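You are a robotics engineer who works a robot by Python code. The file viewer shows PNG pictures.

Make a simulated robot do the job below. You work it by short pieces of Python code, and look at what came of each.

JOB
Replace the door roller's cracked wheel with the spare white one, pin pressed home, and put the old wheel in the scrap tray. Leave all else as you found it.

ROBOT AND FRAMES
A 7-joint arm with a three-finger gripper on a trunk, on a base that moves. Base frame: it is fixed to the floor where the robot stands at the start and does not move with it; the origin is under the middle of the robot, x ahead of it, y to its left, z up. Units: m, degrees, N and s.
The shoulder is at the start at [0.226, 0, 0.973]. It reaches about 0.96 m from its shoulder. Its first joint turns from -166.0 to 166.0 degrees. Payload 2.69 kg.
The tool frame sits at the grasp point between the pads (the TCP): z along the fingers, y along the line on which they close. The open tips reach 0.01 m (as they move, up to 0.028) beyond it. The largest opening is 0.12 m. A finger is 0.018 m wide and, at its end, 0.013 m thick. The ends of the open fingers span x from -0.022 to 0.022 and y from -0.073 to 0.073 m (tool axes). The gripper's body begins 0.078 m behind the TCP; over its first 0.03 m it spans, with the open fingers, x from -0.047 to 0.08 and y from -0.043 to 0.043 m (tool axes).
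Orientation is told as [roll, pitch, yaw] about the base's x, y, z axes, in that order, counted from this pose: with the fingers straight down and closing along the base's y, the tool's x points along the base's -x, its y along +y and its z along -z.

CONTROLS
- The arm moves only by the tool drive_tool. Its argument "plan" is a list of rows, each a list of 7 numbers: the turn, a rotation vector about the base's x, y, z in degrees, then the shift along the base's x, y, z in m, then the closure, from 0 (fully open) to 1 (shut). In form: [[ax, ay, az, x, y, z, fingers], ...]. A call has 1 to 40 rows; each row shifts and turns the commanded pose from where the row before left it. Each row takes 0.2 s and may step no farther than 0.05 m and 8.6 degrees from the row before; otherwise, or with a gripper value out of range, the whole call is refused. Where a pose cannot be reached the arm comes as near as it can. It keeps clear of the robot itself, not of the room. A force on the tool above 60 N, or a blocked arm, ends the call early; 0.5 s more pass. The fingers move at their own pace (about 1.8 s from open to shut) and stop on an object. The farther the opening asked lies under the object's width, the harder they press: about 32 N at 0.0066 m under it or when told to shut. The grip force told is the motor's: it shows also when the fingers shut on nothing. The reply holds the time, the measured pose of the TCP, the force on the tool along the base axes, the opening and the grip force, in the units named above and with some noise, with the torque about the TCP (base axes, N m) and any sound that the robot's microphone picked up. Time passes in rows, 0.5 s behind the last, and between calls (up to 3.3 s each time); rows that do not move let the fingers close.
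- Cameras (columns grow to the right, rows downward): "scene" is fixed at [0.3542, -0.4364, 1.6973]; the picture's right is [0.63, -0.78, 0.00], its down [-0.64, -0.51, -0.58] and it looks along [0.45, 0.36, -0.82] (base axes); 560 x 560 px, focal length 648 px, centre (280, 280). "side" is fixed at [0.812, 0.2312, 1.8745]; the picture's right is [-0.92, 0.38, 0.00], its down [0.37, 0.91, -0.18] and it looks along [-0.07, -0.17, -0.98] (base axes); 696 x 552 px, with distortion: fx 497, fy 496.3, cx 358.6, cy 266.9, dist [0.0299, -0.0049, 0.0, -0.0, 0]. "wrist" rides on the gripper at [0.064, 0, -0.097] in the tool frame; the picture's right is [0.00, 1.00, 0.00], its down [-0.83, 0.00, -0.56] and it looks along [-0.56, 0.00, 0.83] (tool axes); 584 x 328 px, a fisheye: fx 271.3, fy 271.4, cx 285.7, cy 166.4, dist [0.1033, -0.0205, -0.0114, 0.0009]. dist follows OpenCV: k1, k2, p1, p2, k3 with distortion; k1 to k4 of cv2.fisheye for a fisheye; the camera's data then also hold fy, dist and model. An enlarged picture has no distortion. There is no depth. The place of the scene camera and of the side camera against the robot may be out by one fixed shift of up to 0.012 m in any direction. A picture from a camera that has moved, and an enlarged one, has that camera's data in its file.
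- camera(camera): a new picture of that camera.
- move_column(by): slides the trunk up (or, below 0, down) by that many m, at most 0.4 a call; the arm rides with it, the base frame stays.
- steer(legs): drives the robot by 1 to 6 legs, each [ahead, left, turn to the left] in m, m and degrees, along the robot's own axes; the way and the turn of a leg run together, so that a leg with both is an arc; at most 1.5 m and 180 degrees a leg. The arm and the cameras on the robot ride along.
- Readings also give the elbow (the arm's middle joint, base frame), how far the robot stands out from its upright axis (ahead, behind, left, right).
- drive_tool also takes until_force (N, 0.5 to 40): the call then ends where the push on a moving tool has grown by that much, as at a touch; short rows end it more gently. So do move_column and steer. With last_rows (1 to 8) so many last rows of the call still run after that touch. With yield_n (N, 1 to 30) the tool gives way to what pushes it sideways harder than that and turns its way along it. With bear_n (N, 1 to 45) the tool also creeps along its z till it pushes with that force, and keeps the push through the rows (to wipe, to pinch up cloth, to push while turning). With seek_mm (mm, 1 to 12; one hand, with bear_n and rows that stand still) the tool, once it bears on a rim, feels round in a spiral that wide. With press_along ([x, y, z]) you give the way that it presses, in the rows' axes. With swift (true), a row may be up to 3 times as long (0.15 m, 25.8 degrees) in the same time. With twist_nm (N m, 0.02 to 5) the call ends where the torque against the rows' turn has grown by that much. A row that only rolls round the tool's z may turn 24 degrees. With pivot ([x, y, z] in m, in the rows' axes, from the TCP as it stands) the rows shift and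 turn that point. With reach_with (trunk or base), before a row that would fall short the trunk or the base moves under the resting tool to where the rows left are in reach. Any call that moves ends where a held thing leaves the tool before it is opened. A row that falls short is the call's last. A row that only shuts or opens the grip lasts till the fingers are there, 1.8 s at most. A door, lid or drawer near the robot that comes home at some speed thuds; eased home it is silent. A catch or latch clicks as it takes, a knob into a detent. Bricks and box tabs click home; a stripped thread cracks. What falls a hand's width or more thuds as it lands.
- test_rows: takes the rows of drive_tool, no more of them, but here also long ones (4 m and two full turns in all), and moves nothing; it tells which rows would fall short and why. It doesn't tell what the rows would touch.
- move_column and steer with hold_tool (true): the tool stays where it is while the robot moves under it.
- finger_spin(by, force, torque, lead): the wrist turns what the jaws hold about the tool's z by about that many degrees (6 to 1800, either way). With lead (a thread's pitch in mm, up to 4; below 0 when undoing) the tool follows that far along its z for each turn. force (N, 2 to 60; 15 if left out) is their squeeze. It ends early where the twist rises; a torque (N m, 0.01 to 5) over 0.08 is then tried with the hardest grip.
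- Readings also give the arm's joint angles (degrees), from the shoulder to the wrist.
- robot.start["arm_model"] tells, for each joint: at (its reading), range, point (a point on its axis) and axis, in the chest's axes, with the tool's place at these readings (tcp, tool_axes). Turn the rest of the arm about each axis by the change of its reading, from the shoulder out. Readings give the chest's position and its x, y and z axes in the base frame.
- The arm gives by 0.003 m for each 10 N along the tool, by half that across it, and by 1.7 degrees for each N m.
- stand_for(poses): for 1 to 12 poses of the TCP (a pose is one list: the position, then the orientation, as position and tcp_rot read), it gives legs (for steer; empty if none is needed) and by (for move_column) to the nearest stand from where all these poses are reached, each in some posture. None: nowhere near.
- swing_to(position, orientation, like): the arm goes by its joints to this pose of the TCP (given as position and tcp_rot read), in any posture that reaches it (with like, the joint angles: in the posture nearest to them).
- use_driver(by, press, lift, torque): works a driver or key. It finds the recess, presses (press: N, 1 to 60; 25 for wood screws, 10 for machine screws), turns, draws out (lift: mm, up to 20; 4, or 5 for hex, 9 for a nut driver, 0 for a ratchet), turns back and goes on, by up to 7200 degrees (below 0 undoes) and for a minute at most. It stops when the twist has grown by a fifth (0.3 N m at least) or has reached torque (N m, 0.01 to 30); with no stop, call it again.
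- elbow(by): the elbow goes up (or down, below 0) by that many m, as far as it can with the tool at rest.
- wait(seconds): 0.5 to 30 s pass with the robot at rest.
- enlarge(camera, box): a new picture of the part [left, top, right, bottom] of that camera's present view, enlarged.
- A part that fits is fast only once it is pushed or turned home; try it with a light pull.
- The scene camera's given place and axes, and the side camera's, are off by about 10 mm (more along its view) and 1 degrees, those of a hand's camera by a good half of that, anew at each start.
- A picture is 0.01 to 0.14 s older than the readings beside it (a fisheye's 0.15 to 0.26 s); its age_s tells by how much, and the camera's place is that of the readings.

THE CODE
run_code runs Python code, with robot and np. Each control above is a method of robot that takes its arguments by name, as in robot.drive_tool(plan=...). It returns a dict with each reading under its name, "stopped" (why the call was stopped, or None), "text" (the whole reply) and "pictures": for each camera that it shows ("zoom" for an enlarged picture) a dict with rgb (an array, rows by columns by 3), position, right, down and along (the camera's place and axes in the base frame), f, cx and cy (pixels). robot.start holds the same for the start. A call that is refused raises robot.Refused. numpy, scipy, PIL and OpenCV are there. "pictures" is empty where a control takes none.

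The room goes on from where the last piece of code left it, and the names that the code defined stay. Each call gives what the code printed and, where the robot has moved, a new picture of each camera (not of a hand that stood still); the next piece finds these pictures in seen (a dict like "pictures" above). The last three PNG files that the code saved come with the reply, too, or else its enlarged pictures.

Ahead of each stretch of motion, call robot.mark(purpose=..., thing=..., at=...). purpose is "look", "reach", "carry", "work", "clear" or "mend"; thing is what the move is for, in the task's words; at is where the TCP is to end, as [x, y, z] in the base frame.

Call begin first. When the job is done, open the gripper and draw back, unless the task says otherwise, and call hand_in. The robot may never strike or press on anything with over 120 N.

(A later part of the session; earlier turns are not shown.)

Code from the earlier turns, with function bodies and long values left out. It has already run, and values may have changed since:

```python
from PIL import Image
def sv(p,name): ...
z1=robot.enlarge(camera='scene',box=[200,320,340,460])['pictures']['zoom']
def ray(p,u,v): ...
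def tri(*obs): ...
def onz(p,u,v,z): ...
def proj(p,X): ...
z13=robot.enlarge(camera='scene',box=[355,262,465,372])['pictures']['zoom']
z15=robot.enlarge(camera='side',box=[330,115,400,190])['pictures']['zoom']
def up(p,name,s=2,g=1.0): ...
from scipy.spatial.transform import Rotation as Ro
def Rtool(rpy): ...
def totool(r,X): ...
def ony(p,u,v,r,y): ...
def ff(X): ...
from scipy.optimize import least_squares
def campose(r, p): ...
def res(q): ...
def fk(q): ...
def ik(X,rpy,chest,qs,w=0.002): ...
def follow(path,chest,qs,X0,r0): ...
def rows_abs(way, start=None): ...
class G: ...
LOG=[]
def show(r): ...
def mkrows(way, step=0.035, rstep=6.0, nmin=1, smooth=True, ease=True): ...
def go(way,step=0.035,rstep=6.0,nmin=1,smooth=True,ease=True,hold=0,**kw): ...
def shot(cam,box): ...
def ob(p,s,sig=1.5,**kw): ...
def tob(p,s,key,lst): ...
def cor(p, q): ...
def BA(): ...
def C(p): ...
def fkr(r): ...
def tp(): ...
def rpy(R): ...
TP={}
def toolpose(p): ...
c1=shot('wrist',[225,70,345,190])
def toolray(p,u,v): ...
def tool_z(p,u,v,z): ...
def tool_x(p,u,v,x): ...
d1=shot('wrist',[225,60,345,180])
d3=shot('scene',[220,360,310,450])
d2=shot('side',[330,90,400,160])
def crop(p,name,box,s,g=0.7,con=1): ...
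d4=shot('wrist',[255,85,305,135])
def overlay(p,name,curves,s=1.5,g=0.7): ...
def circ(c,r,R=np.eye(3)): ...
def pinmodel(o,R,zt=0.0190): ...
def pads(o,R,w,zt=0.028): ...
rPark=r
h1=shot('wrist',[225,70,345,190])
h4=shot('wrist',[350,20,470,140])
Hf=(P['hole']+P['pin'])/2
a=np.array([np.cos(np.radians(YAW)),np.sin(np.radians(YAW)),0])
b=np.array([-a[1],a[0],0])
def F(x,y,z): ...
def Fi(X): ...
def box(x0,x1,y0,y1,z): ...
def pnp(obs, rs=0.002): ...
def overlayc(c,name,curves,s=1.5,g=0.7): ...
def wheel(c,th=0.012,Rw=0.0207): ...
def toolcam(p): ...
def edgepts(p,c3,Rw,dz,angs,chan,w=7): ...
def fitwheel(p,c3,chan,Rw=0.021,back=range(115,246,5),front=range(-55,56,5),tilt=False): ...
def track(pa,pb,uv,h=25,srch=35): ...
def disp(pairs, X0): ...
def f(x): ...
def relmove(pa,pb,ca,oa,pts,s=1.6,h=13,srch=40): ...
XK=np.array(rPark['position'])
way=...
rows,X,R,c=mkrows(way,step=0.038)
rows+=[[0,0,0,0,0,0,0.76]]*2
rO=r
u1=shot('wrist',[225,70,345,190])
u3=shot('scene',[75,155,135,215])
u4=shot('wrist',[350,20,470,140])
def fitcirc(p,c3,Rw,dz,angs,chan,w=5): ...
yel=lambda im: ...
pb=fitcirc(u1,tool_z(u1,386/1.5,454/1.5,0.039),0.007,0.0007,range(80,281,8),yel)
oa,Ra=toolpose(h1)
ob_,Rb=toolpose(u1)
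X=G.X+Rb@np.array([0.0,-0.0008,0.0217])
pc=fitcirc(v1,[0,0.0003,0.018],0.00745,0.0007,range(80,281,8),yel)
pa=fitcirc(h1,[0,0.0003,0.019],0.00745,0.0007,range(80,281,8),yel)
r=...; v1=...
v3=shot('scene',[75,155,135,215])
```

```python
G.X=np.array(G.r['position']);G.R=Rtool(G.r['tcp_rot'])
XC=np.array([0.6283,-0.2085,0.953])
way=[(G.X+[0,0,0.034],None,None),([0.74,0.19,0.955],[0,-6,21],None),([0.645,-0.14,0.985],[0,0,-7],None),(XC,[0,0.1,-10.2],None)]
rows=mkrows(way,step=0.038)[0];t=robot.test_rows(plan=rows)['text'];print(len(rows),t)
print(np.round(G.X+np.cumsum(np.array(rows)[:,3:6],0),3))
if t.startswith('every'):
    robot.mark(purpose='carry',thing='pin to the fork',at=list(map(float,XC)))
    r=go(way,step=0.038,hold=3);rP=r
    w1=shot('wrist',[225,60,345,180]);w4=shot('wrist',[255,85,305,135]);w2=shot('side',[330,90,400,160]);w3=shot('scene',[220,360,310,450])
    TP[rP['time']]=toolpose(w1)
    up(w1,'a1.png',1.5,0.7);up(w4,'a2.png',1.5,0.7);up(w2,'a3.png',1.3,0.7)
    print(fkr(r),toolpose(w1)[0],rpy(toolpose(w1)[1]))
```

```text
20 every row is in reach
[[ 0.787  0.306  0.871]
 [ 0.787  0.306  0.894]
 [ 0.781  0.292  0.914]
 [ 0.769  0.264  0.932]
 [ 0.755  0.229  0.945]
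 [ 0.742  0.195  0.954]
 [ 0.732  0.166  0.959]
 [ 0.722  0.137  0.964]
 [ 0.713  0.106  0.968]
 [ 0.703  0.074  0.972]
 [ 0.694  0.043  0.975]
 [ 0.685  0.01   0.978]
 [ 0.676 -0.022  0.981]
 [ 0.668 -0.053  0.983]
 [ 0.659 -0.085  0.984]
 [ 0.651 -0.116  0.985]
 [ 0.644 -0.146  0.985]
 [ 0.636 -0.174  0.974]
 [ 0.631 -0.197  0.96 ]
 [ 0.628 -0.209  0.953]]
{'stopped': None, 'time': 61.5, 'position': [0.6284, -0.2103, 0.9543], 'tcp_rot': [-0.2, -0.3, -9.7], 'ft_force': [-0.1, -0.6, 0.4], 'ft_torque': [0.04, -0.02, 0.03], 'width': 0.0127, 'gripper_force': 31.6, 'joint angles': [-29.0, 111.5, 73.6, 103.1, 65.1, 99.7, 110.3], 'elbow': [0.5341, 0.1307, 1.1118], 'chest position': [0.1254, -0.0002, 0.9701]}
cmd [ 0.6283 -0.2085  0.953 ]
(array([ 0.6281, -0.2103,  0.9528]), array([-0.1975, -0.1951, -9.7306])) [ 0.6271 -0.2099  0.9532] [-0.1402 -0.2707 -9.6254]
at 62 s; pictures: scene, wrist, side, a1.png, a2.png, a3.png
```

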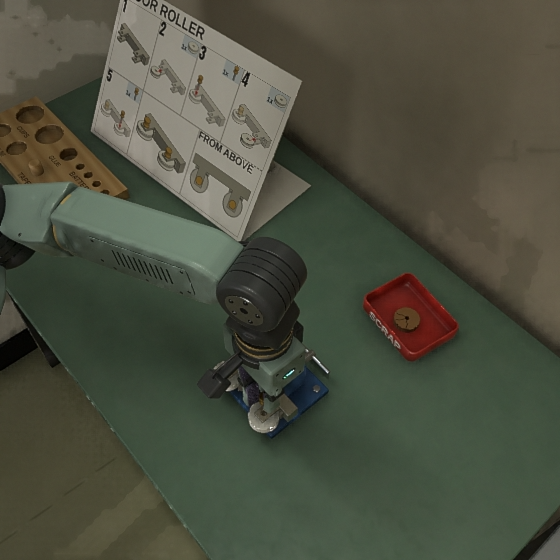

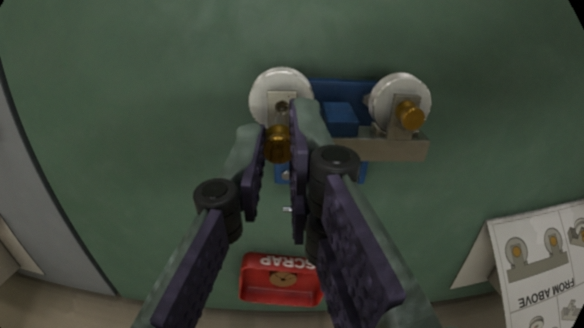

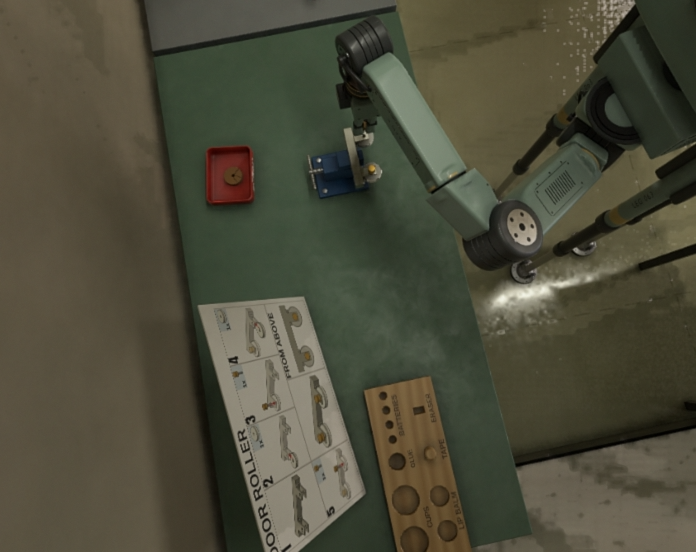

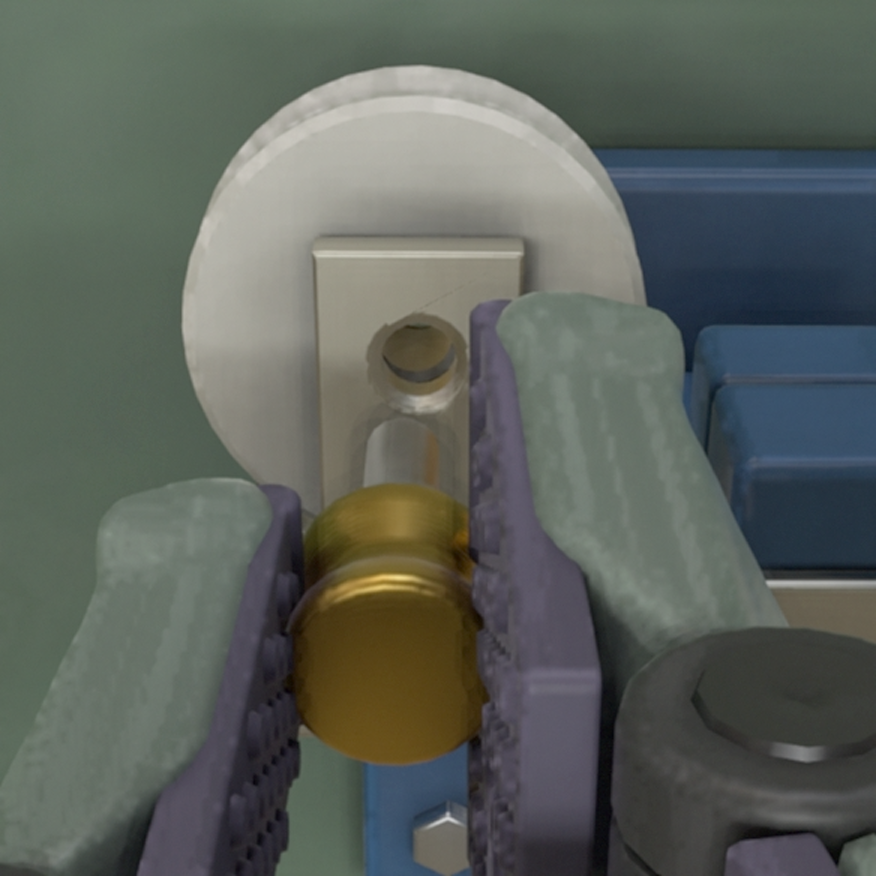

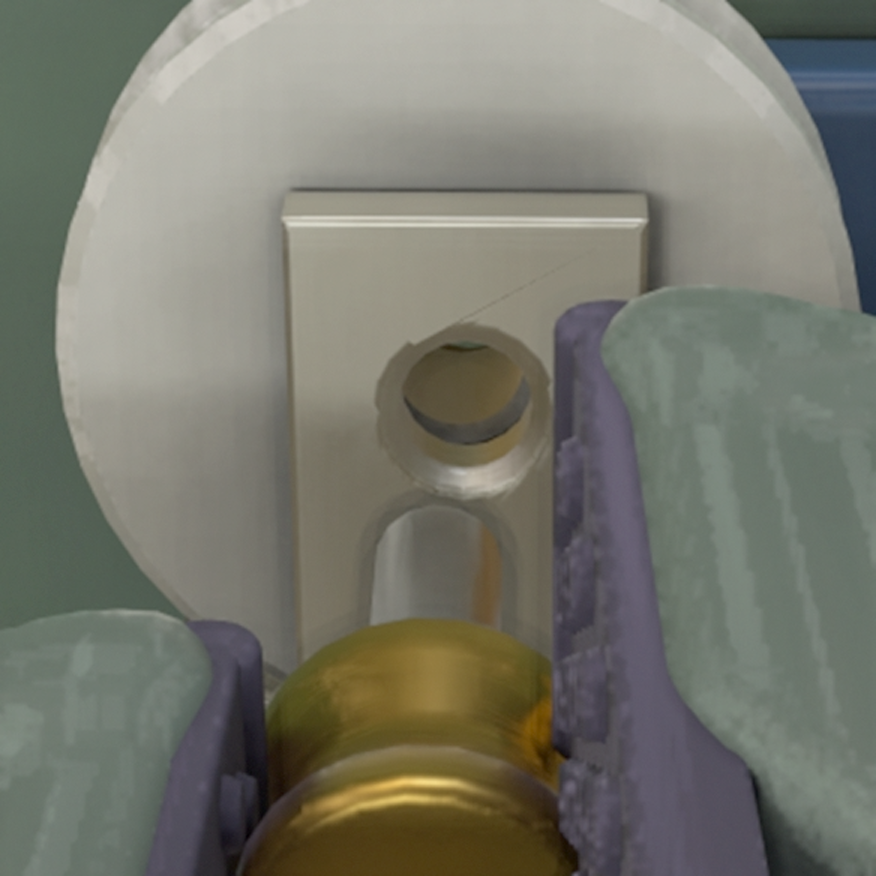

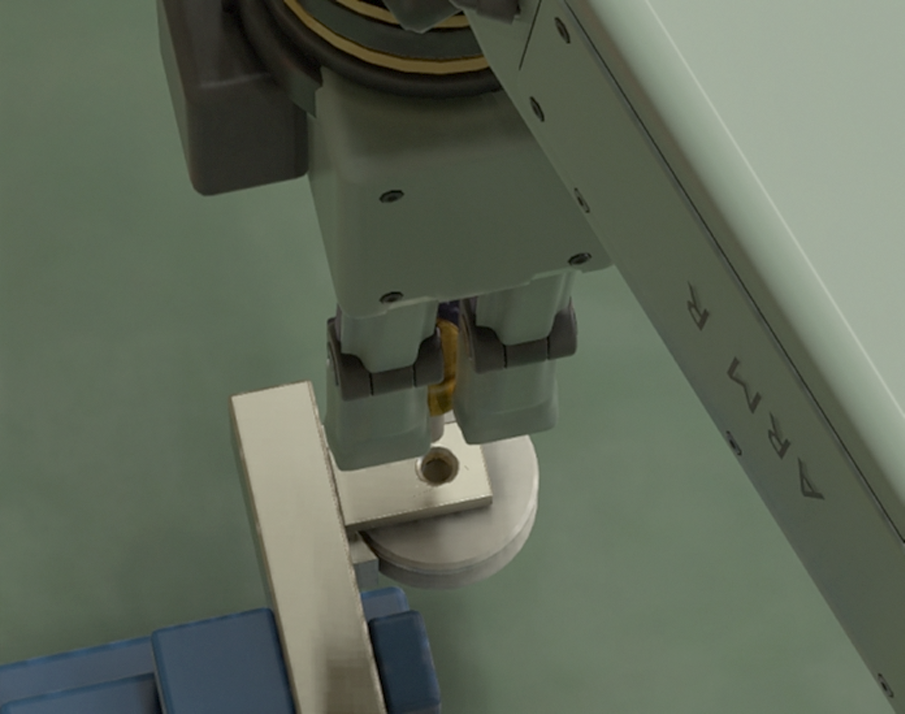

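```python
w5=shot('wrist',[355,60,455,160])
oP,RP=pnp([(w4,1.5,dict(hole=(465,410),f1=(283,222),f2=(649,224))),(w1,1.5,dict(bolt=(443,838)))])
oC,RC=pnp([(d4,1.5,dict(hole=(452,418),f1=(270,232),f2=(632,232))),(d1,1.5,dict(bolt=(441,841)))])
print(oP,rpy(RP),oC,rpy(RC))
tipN=tool_z(w4,437/1.5,504/1.5,0.0566)-[0.002,0,0];tipO=tool_z(d4,433/1.5,490/1.5,0.057)-[0.002,0,0]
print('tip now',tipN,Fi(oP+RP@tipN),'tip after pulling',tipO,Fi(oC+RC@tipO))
print('head',tool_z(w4,428/1.5,619/1.5,0.0326)-[0.0075,0,0],tool_z(d4,425/1.5,605/1.5,0.033)-[0.0075,0,0])
oc_,Rc_=pnp([(c1,1.5,dict(f1=(260,365)))]);print(Fi(oc_+Rc_@tipO))
d=disp([(d3,w3,np.array([470,345])/1.5,0.02),(d3,w3,np.array([190,180])/1.5,0.02),(d2,w2,np.array([385,370])/1.3,0.02),(d2,w2,np.array([520,345])/1.3,0.02),(d2,w2,np.array([350,445])/1.3,-0.025)],oC);print(oP-oC)
```

```text
pnp shift [0.4019 0.9102 1.0859] [ 0.0144 -0.1327  0.08  ] sig [0.2382 0.1513 0.727 ] res [ 0.2  1.5  1.5 -0.6 -1.9 -1.2  0.7  1.1]
pnp shift [-0.3932 -0.2132 -1.7181] [ 0.0012 -0.1705  0.0809] sig [0.239  0.1556 0.7418] res [ 0.1  0.8  1.9 -0.2 -2.2 -1.1  0.6  1.6]
[ 0.6275 -0.2089  0.9543] [-0.1039 -0.3991 -9.5457] [ 0.6269 -0.2084  0.9564] [ 0.1118 -0.0025 -9.9144]
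tip now [-0.0002  0.0003  0.0566] [ 1.7 -1.1 12.6] tip after pulling [0.0003 0.0001 0.057 ] [ 0.  -0.7 14.2]
head [-0.0005  0.0006  0.0326] [-0.      0.0004  0.033 ]
pnp shift [ 0.3858  0.985  -0.0243] [ 0.0008 -0.0003 -0.0002] sig [1.1312 0.5267 2.735 ] res [0. 0.]
[  0.6  -0.  -25.5]
scene [3.4587 7.7131] 0.81
scene [3.2621 9.5324] 0.59
side [-1.1274  7.8493] 0.98
side [-1.6255  7.5222] 0.98
side [0.1423 6.6512] 0.61
disp mm [ 0.3094 -0.2757 -4.1087] res [-1.34  1.   -0.38 -0.49 -0.42 -0.52 -0.36 -0.11 -1.51  0.12]
[ 0.0006 -0.0006 -0.002 ]
at 62 s; pictures: 205_zoom.png
```

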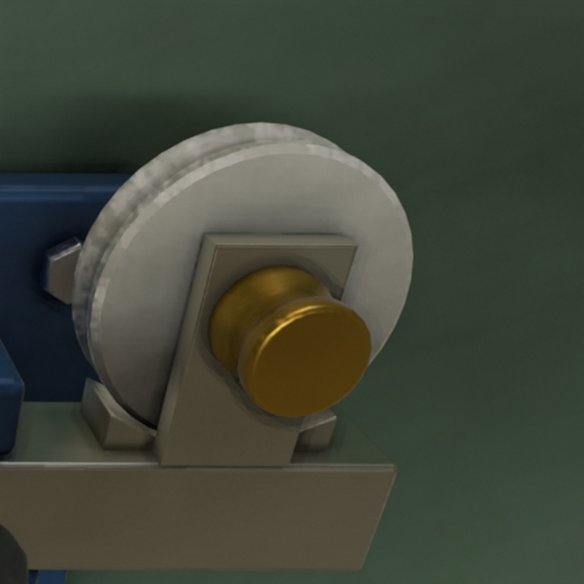

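```python
w6=shot('side',[352,120,376,144])
T0=F(0,0,12);T1=F(1.7,-1.1,12)
overlayc(C(w6),'a1.png',[(circ(Hf,0.0044),(0,255,0)),(circ(T0+[0,0,.002],0.003),(0,255,255)),(circ(T1+[0,0,.002],0.003),(255,0,0))],1.4,0.6)
up(w6,'a2.png',1.4,0.6)
```

```text
at 62 s; pictures: a1.png, a2.png
```

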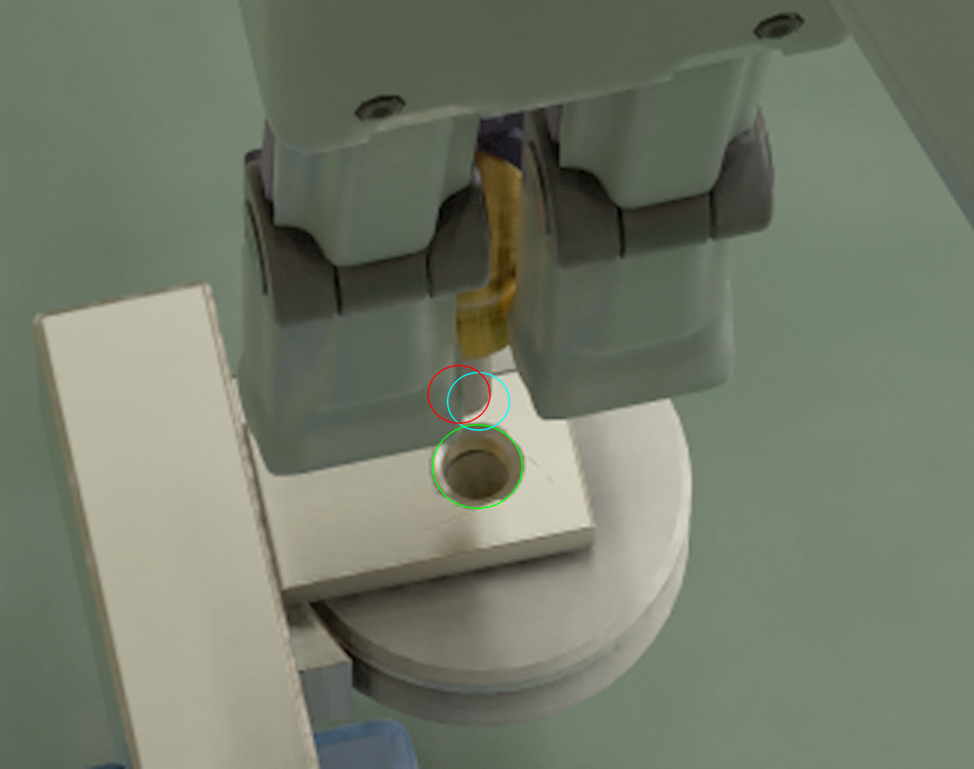

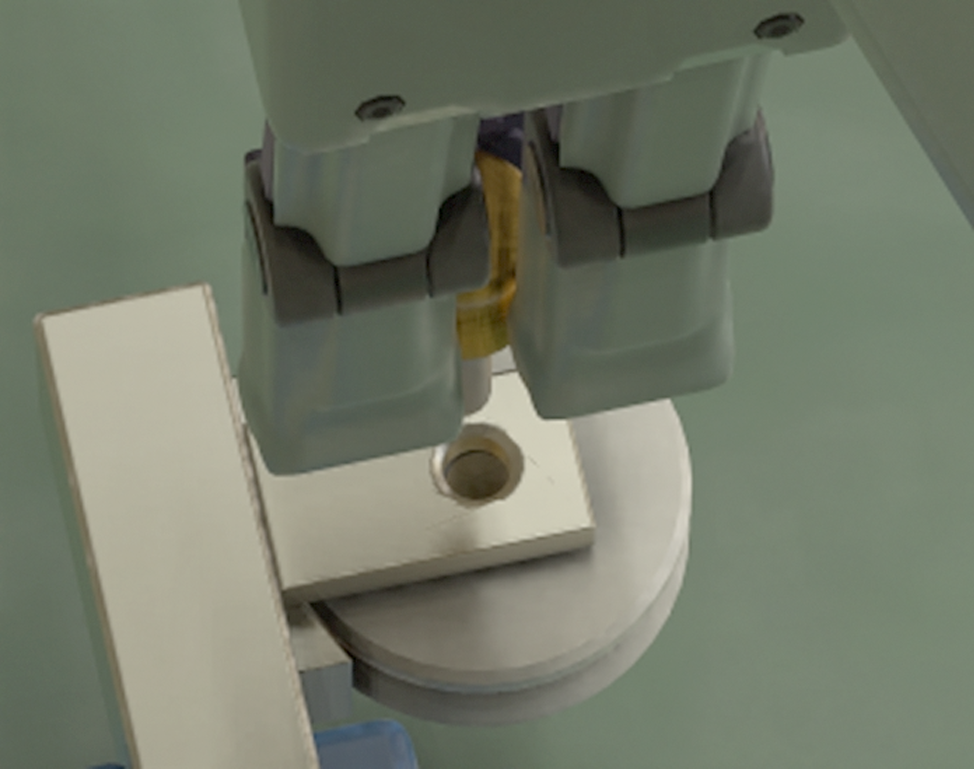

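```python
Rn=Ro.from_euler('xyz',[0.15,0.42,0],degrees=True).as_matrix()
Rnow=Rtool(rP['tcp_rot']);tipv=np.array([0,0,0.057])
sh=-0.0016*a+0.0012*b+(Rnow-Rn@Rnow)@tipv
rv=Ro.from_matrix(Rn).as_rotvec(degrees=True)
rows=[[*map(float,rv/2),*map(float,sh/2+[0,0,-0.003]),1.0]]*2+[[0,0,0,0,0,-0.003,1.0]]*8
robot.mark(purpose='work',thing='pin into the fork and the new wheel',at=[0.628,-0.208,0.917])
r=robot.drive_tool(plan=rows+[[0,0,0,0,0,0,1.0]]*2,until_force=8);G.r=r;G.X=np.array(r['position']);show(r);rQ=r
x1=shot('wrist',[225,70,345,190]);x3=shot('scene',[230,380,300,450]);TP[rQ['time']]=toolpose(x1)
up(x1,'a1.png',1.5,0.7);up(x3,'a3.png',1.5,0.7)
print(fkr(r),toolpose(x1)[0],rpy(toolpose(x1)[1]))
```

```text
{'stopped': None, 'time': 64.1, 'position': [0.6266, -0.2089, 0.9263], 'tcp_rot': [0.1, 0.1, -9.7], 'ft_force': [0.8, -0.7, 2.0], 'ft_torque': [-0.05, -0.05, -0.02], 'width': 0.0127, 'gripper_force': 31.5, 'joint angles': [-29.5, 109.9, 76.1, 105.7, 66.8, 97.3, 109.6], 'elbow': [0.5361, 0.1349, 1.1038], 'chest position': [0.1259, -0.0003, 0.9715]}
(array([ 0.6272, -0.2091,  0.9255]), array([ 0.0486,  0.1507, -9.7414])) [ 0.6263 -0.2086  0.9261] [ 0.024   0.0033 -9.7075]
at 64 s; pictures: scene, wrist, side, a1.png, a3.png
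```

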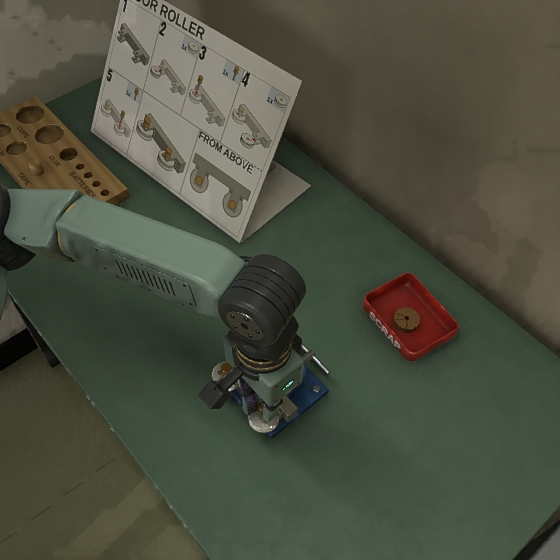

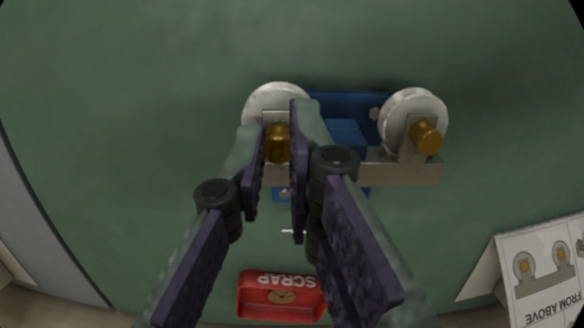

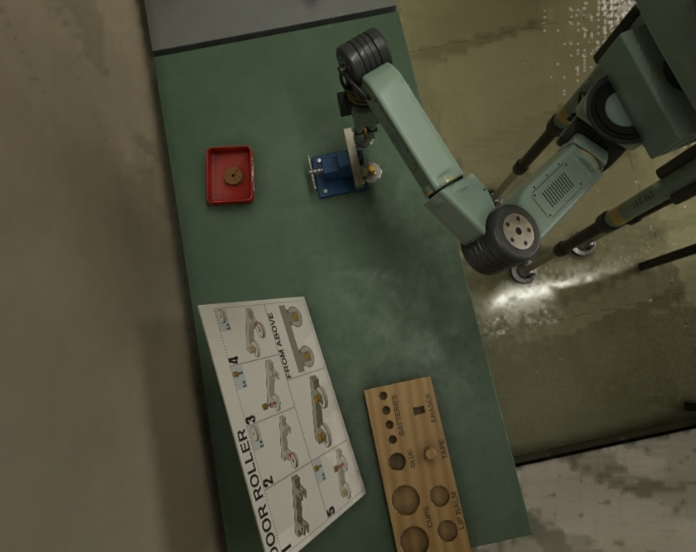

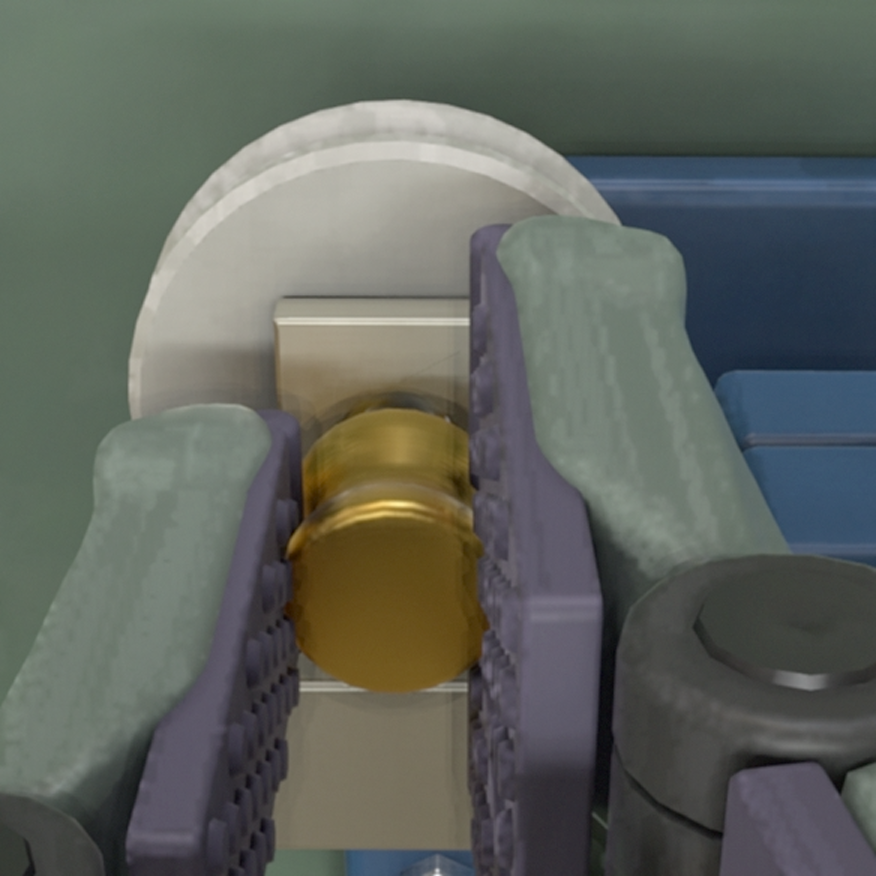

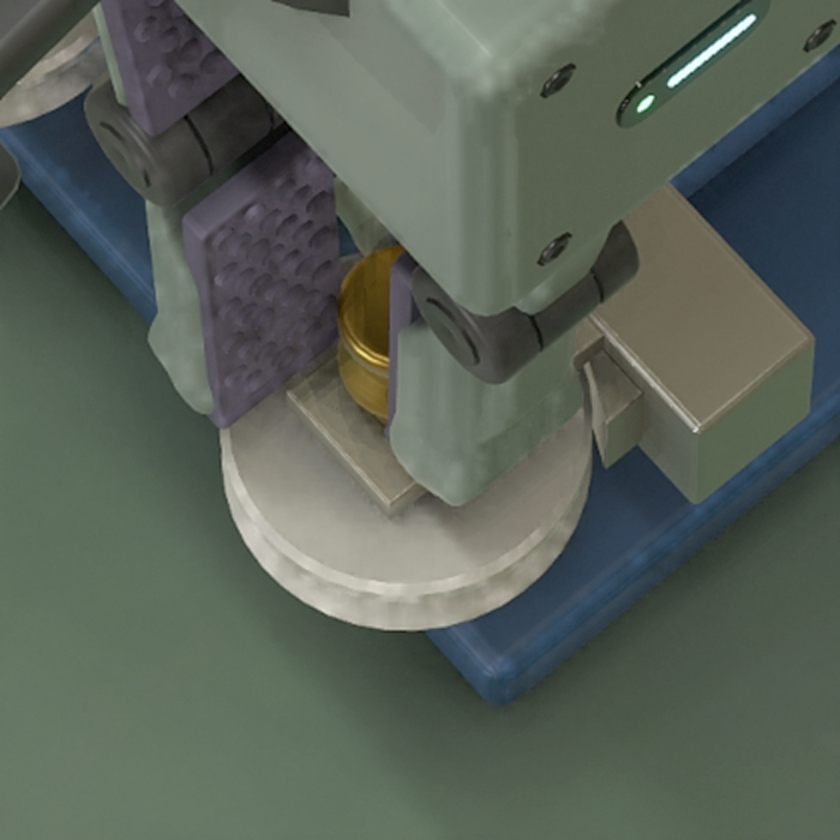

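```python
robot.mark(purpose='work',thing='pin, pressed home',at=[0.627,-0.208,0.916])
rows=[[0,0,0,0,0,-0.002,1.0]]*9+[[0,0,0,0,0,0,1.0]]*2
r=robot.drive_tool(plan=rows,until_force=22);G.r=r;G.X=np.array(r['position']);show(r);rR=r;print(r['text'])
y1=shot('wrist',[225,70,345,190]);y3=shot('scene',[215,360,315,460]);TP[rR['time']]=toolpose(y1)
up(y1,'a1.png',1.5,0.7);up(y3,'a3.png',1.5,0.7)
print(fkr(r),toolpose(y1)[0],rpy(toolpose(y1)[1]))
```

```text
{'stopped': None, 'time': 66.5, 'position': [0.6268, -0.2095, 0.9162], 'tcp_rot': [-0.1, -0.4, -9.7], 'ft_force': [2.6, -2.1, 23.2], 'ft_torque': [0.01, -0.09, 0.0], 'width': 0.0127, 'gripper_force': 32.3, 'joint angles': [-29.7, 109.1, 76.9, 106.7, 68.0, 96.3, 109.2], 'elbow': [0.5363, 0.1377, 1.0986], 'chest position': [0.125, 0.0002, 0.9723]}
time: 66.5
position: [0.6268, -0.2095, 0.9162]
tcp_rot: [-0.1, -0.4, -9.7]
ft_force: [2.6, -2.1, 23.2]
mean force: [2.37, -1.8, 23.04]
ft_torque: [0.01, -0.09, 0.0]
width: 0.0127
gripper_force: 32.3
joint angles: [-29.7, 109.1, 76.9, 106.7, 68.0, 96.3, 109.2]
elbow: [0.5363, 0.1377, 1.0986]
joints allow a turn about the tool's z of: [60.0, -280.0]
trunk travel left (down, up): [-0.549, 0.065]
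robot x, y, heading: [-0.0028, -0.0015, -0.0]
stands out: [0.676, 0.306, 0.306, 0.306]
chest position: [0.125, 0.0002, 0.9723]
chest axes: [[1.0, 0.0, 0.0015], [0.0, 1.0, -0.0004], [-0.0015, 0.0004, 1.0]]
heard: snap
(array([ 0.6272, -0.2085,  0.9155]), array([-0.0228, -0.184 , -9.6493])) [ 0.6267 -0.208   0.9186] [ 0.0546 -0.4125 -9.5449]
at 67 s; pictures: scene, wrist, side, a1.png, a3.png
```

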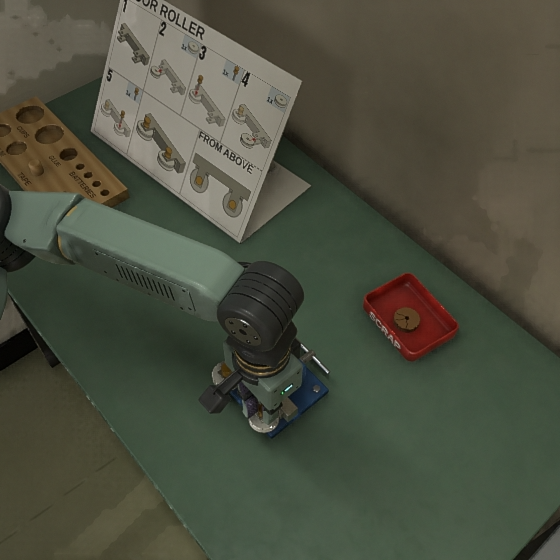

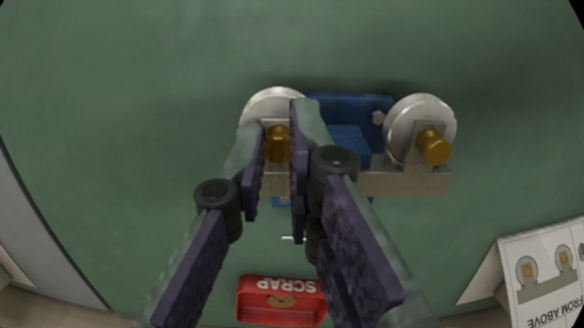

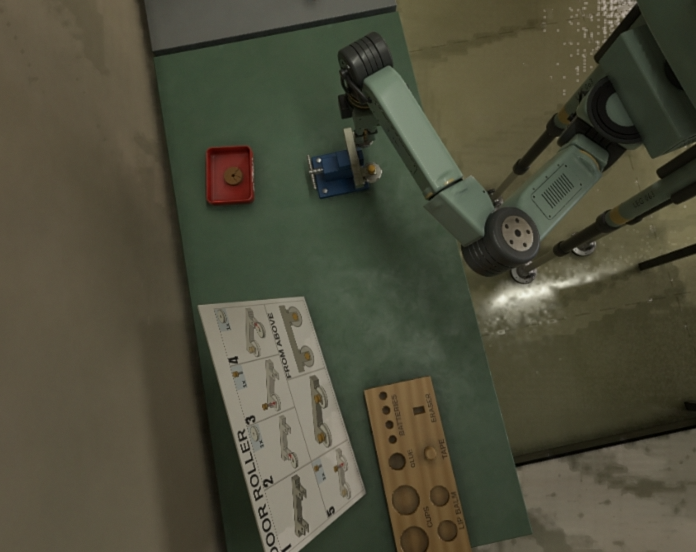

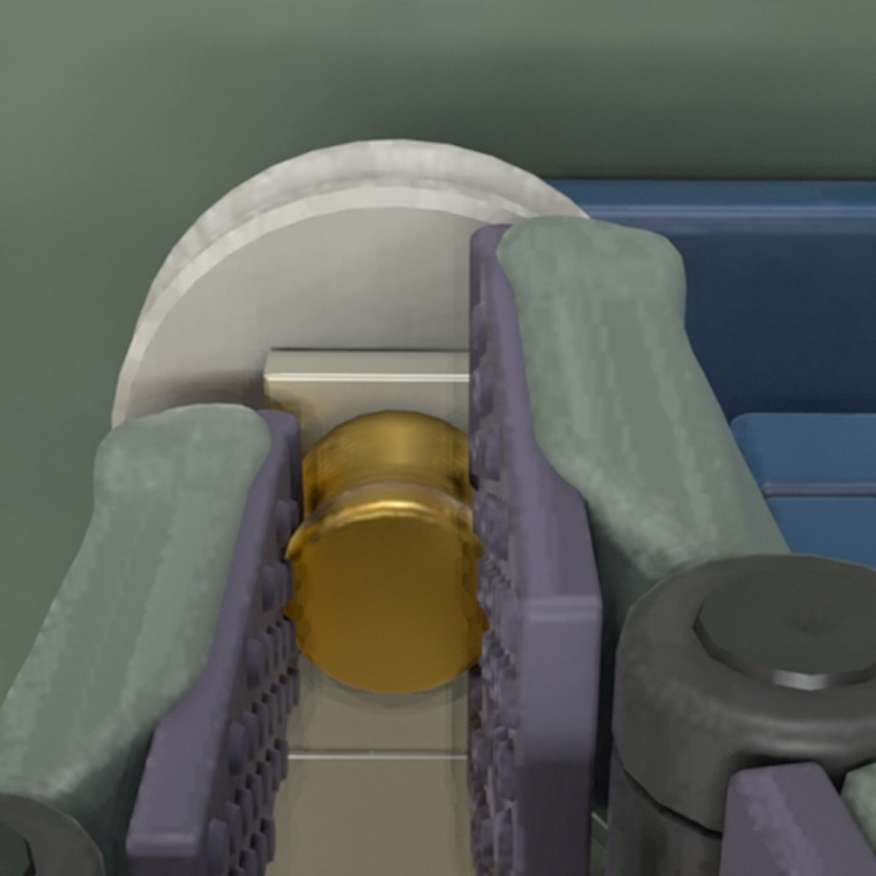

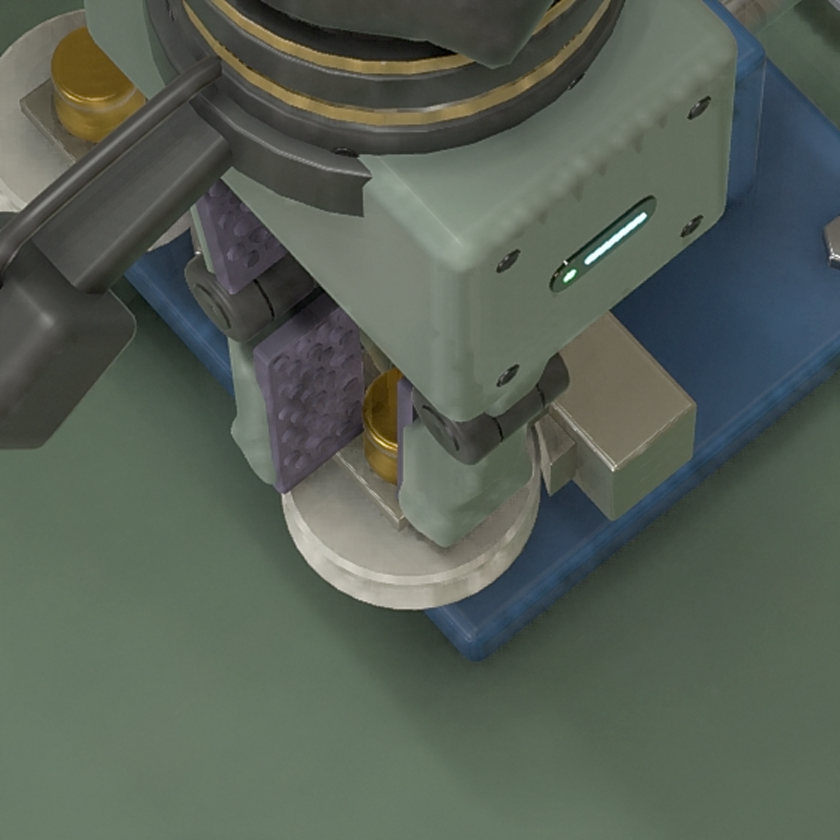

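```python
def mf(r):
    for l in r['text'].split('\n'):
        if l.startswith('mean force'): return np.array(eval(l.split(':')[1]))
    return np.array(r['ft_force'])
def heard(r): return [l for l in r['text'].split('\n') if l.startswith('heard')]
print([(x['time'],heard(x)) for x in LOG if heard(x)])
robot.mark(purpose='work',thing='pin, light pull to check that it holds',at=[0.627,-0.209,0.917])
H0=[[0,0,0,0,0,0,1.0]]*3
r=robot.drive_tool(plan=[[0,0,0,0,0,0.0015,1.0]]+H0);f=mf(r);print(r['position'],f,heard(r))
if f[2]>-2.5:
    dz=min(0.008,(f[2]+3.5)*0.0003)
    r=robot.drive_tool(plan=[[0,0,0,0,0,dz/4,1.0]]*4+H0);f=mf(r);print(dz,r['position'],f,heard(r))
G.r=r;G.X=np.array(r['position']);show(r)
y2=shot('wrist',[225,70,345,190]);up(y2,'a1.png',1.5,0.7)
```

```text
[(10.1, ['heard: pop'])]
[0.6268, -0.2096, 0.9162] [ 1.15 -0.21 20.63] []
0.007238999999999999 [0.6269, -0.2096, 0.9162] [ 1.19 -2.78  2.56] []
{'stopped': None, 'time': 68.9, 'position': [0.6269, -0.2096, 0.9162], 'tcp_rot': [0.0, 0.0, -9.7], 'ft_force': [1.8, -2.7, 2.5], 'ft_torque': [-0.08, -0.12, 0.03], 'width': 0.0127, 'gripper_force': 31.8, 'joint angles': [-29.7, 109.2, 76.8, 106.6, 67.7, 96.5, 109.2], 'elbow': [0.5363, 0.1377, 1.0986], 'chest position': [0.1262, -0.0003, 0.9719]}
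at 69 s; pictures: scene, wrist, side, a1.png
```

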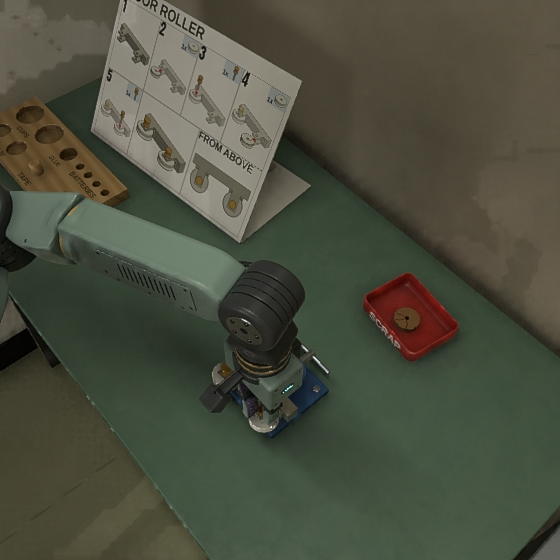

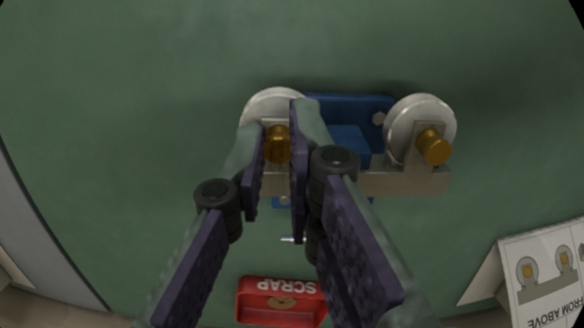

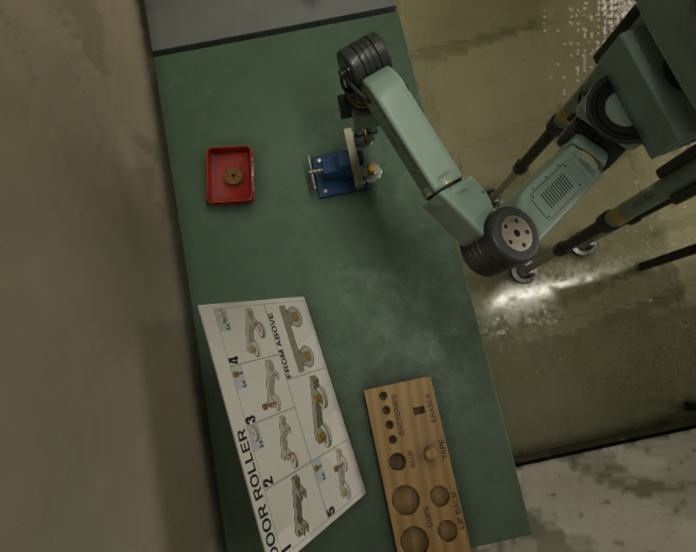

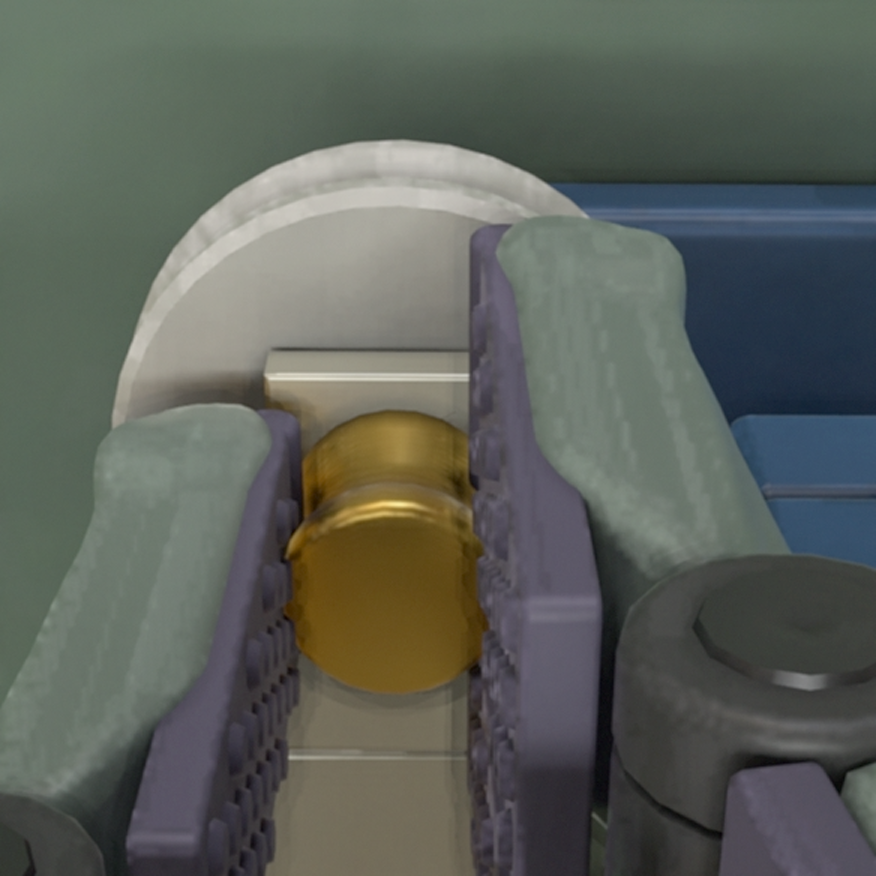

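```python
r=robot.drive_tool(plan=[[0,0,0,0,0,0.00125,1.0]]*2+H0);f=mf(r);print(r['position'],f,heard(r))
G.r=r;G.X=np.array(r['position']);show(r)
y4=shot('wrist',[225,70,345,190]);up(y4,'a1.png',1.5,0.7)
print(track(y2,y4,np.array([285,372])/1.5,h=18,srch=15),track(y2,y4,np.array([380,680])/1.5,h=18,srch=15))
```

```text
[0.6271, -0.2097, 0.9163] [-0.69 -0.91 -2.55] []
{'stopped': None, 'time': 70.0, 'position': [0.6271, -0.2097, 0.9163], 'tcp_rot': [0.1, 0.2, -9.6], 'ft_force': [-0.1, -0.6, -3.7], 'ft_torque': [-0.05, -0.01, 0.0], 'width': 0.0127, 'gripper_force': 31.9, 'joint angles': [-29.5, 109.2, 76.8, 106.4, 67.6, 96.6, 109.3], 'elbow': [0.5375, 0.1359, 1.0992], 'chest position': [0.1264, -0.0003, 0.9719]}
(array([190, 248]), array([190.2652, 247.5244]), np.float32(0.9680831)) (array([253, 453]), array([252.7673, 452.9686]), np.float32(0.96315205))
at 70 s; pictures: scene, wrist, side, a1.png
```

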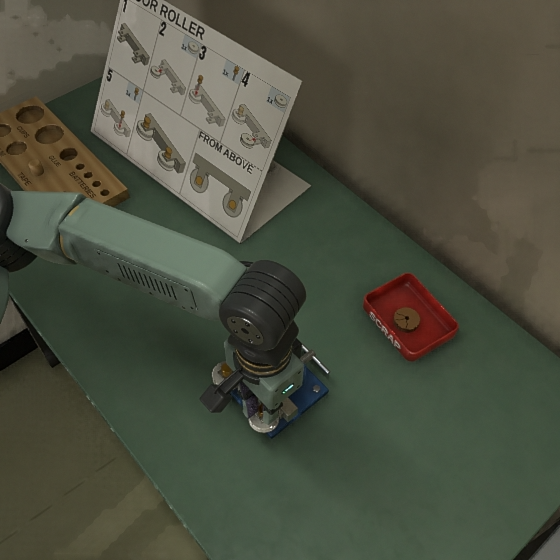

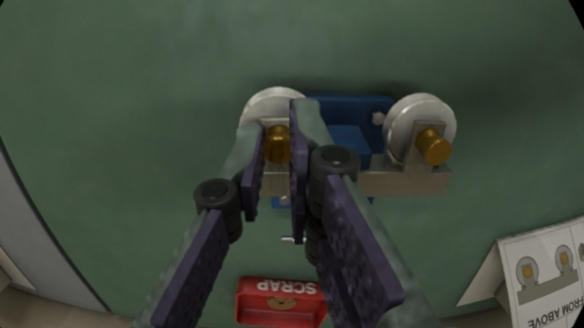

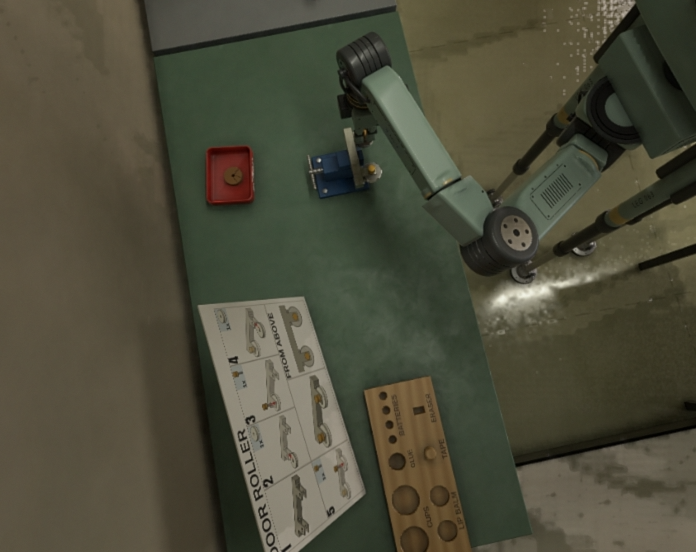

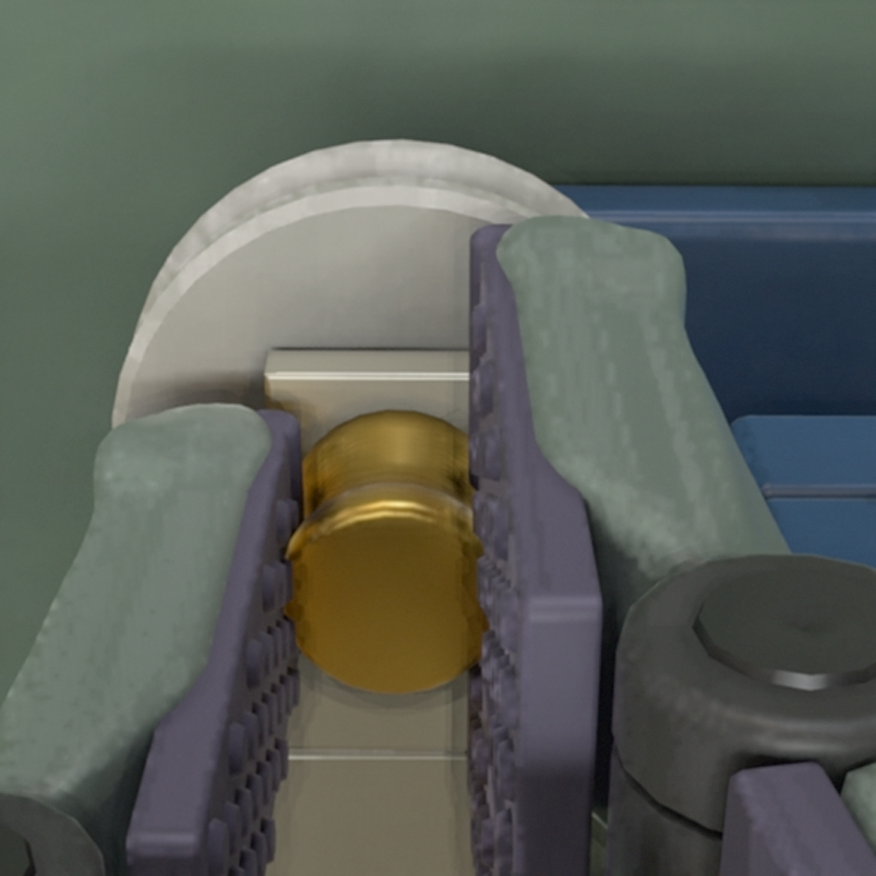

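```python
robot.mark(purpose='clear',thing='door roller',at=[0.52,-0.28,1.02])
r=robot.drive_tool(plan=[[0,0,0,0,0,-0.0012,1.0],[0,0,0,0,0,0,0.74]]);G.c=0.74;G.r=r;G.X=np.array(r['position']);G.R=Rtool(r['tcp_rot']);show(r)
way=[(G.X+[0,0,0.035],None,0.6),([0.52,-0.28,1.02],None,0.0)]
r=go(way,step=0.03,hold=4)
fz1=shot('scene',[200,320,340,460]);fz3=shot('side',[330,115,400,190]);fz6=shot('scene',[355,262,465,372])
A=np.hstack([z1['rgb'],fz1['rgb']]);Image.fromarray(A).save('a1.png')
B=np.hstack([z15['rgb'],fz3['rgb']]);Image.fromarray(B).save('a2.png')
Cc=np.hstack([z13['rgb'],fz6['rgb']]);Image.fromarray(Cc).save('a3.png')
print(track(z1,fz1,(255,354),h=20,srch=10),track(z1,fz1,(106,190),h=20,srch=10))
print(track(z15,fz3,(337,130),h=22,srch=10) if z15['rgb'].shape==fz3['rgb'].shape else None)
```

```text
{'stopped': None, 'time': 70.9, 'position': [0.6261, -0.2073, 0.9175], 'tcp_rot': [0.1, 0.2, -9.6], 'ft_force': [0.1, -0.1, -0.1], 'ft_torque': [-0.01, 0.01, 0.01], 'width': 0.031, 'gripper_force': 0.1, 'joint angles': [-29.7, 109.2, 76.8, 106.6, 67.6, 96.6, 109.3], 'elbow': [0.5357, 0.1364, 1.0981], 'chest position': [0.1263, -0.0002, 0.9719]}
{'stopped': None, 'time': 73.4, 'position': [0.5217, -0.2812, 1.0177], 'tcp_rot': [-0.2, 0.1, -10.1], 'ft_force': [-0.2, 0.5, 0.5], 'ft_torque': [0.02, 0.01, 0.0], 'width': 0.1199, 'gripper_force': 0.1, 'joint angles': [-18.4, 118.2, 66.4, 104.6, 55.9, 102.6, 94.0], 'elbow': [0.5319, 0.0665, 1.1529], 'chest position': [0.1263, -0.0002, 0.9722]}
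cmd [ 0.52 -0.28  1.02]
Traceback (most recent call last):
  File "code64", line 10, in <module>
    print(track(z1,fz1,(255,354),h=20,srch=10),track(z1,fz1,(106,190),h=20,srch=10))
          ~~~~~^^^^^^^^^^^^^^^^^^^^^^^^^^^^^^^
  File "code44", line 9, in track
    return np.array([u,v]),np.array([x0+i+h+sp(*M[j,i-1:i+2]),y0+j+h+sp(*M[j-1:j+2,i])]),M[j,i]
                                            ~~^^^^^^^^^^^^^^^
TypeError: track.<locals>.<lambda>() missing 1 required positional argument: 'c'
at 73 s; pictures: scene, wrist, side, a1.png, a2.png, a3.png
```

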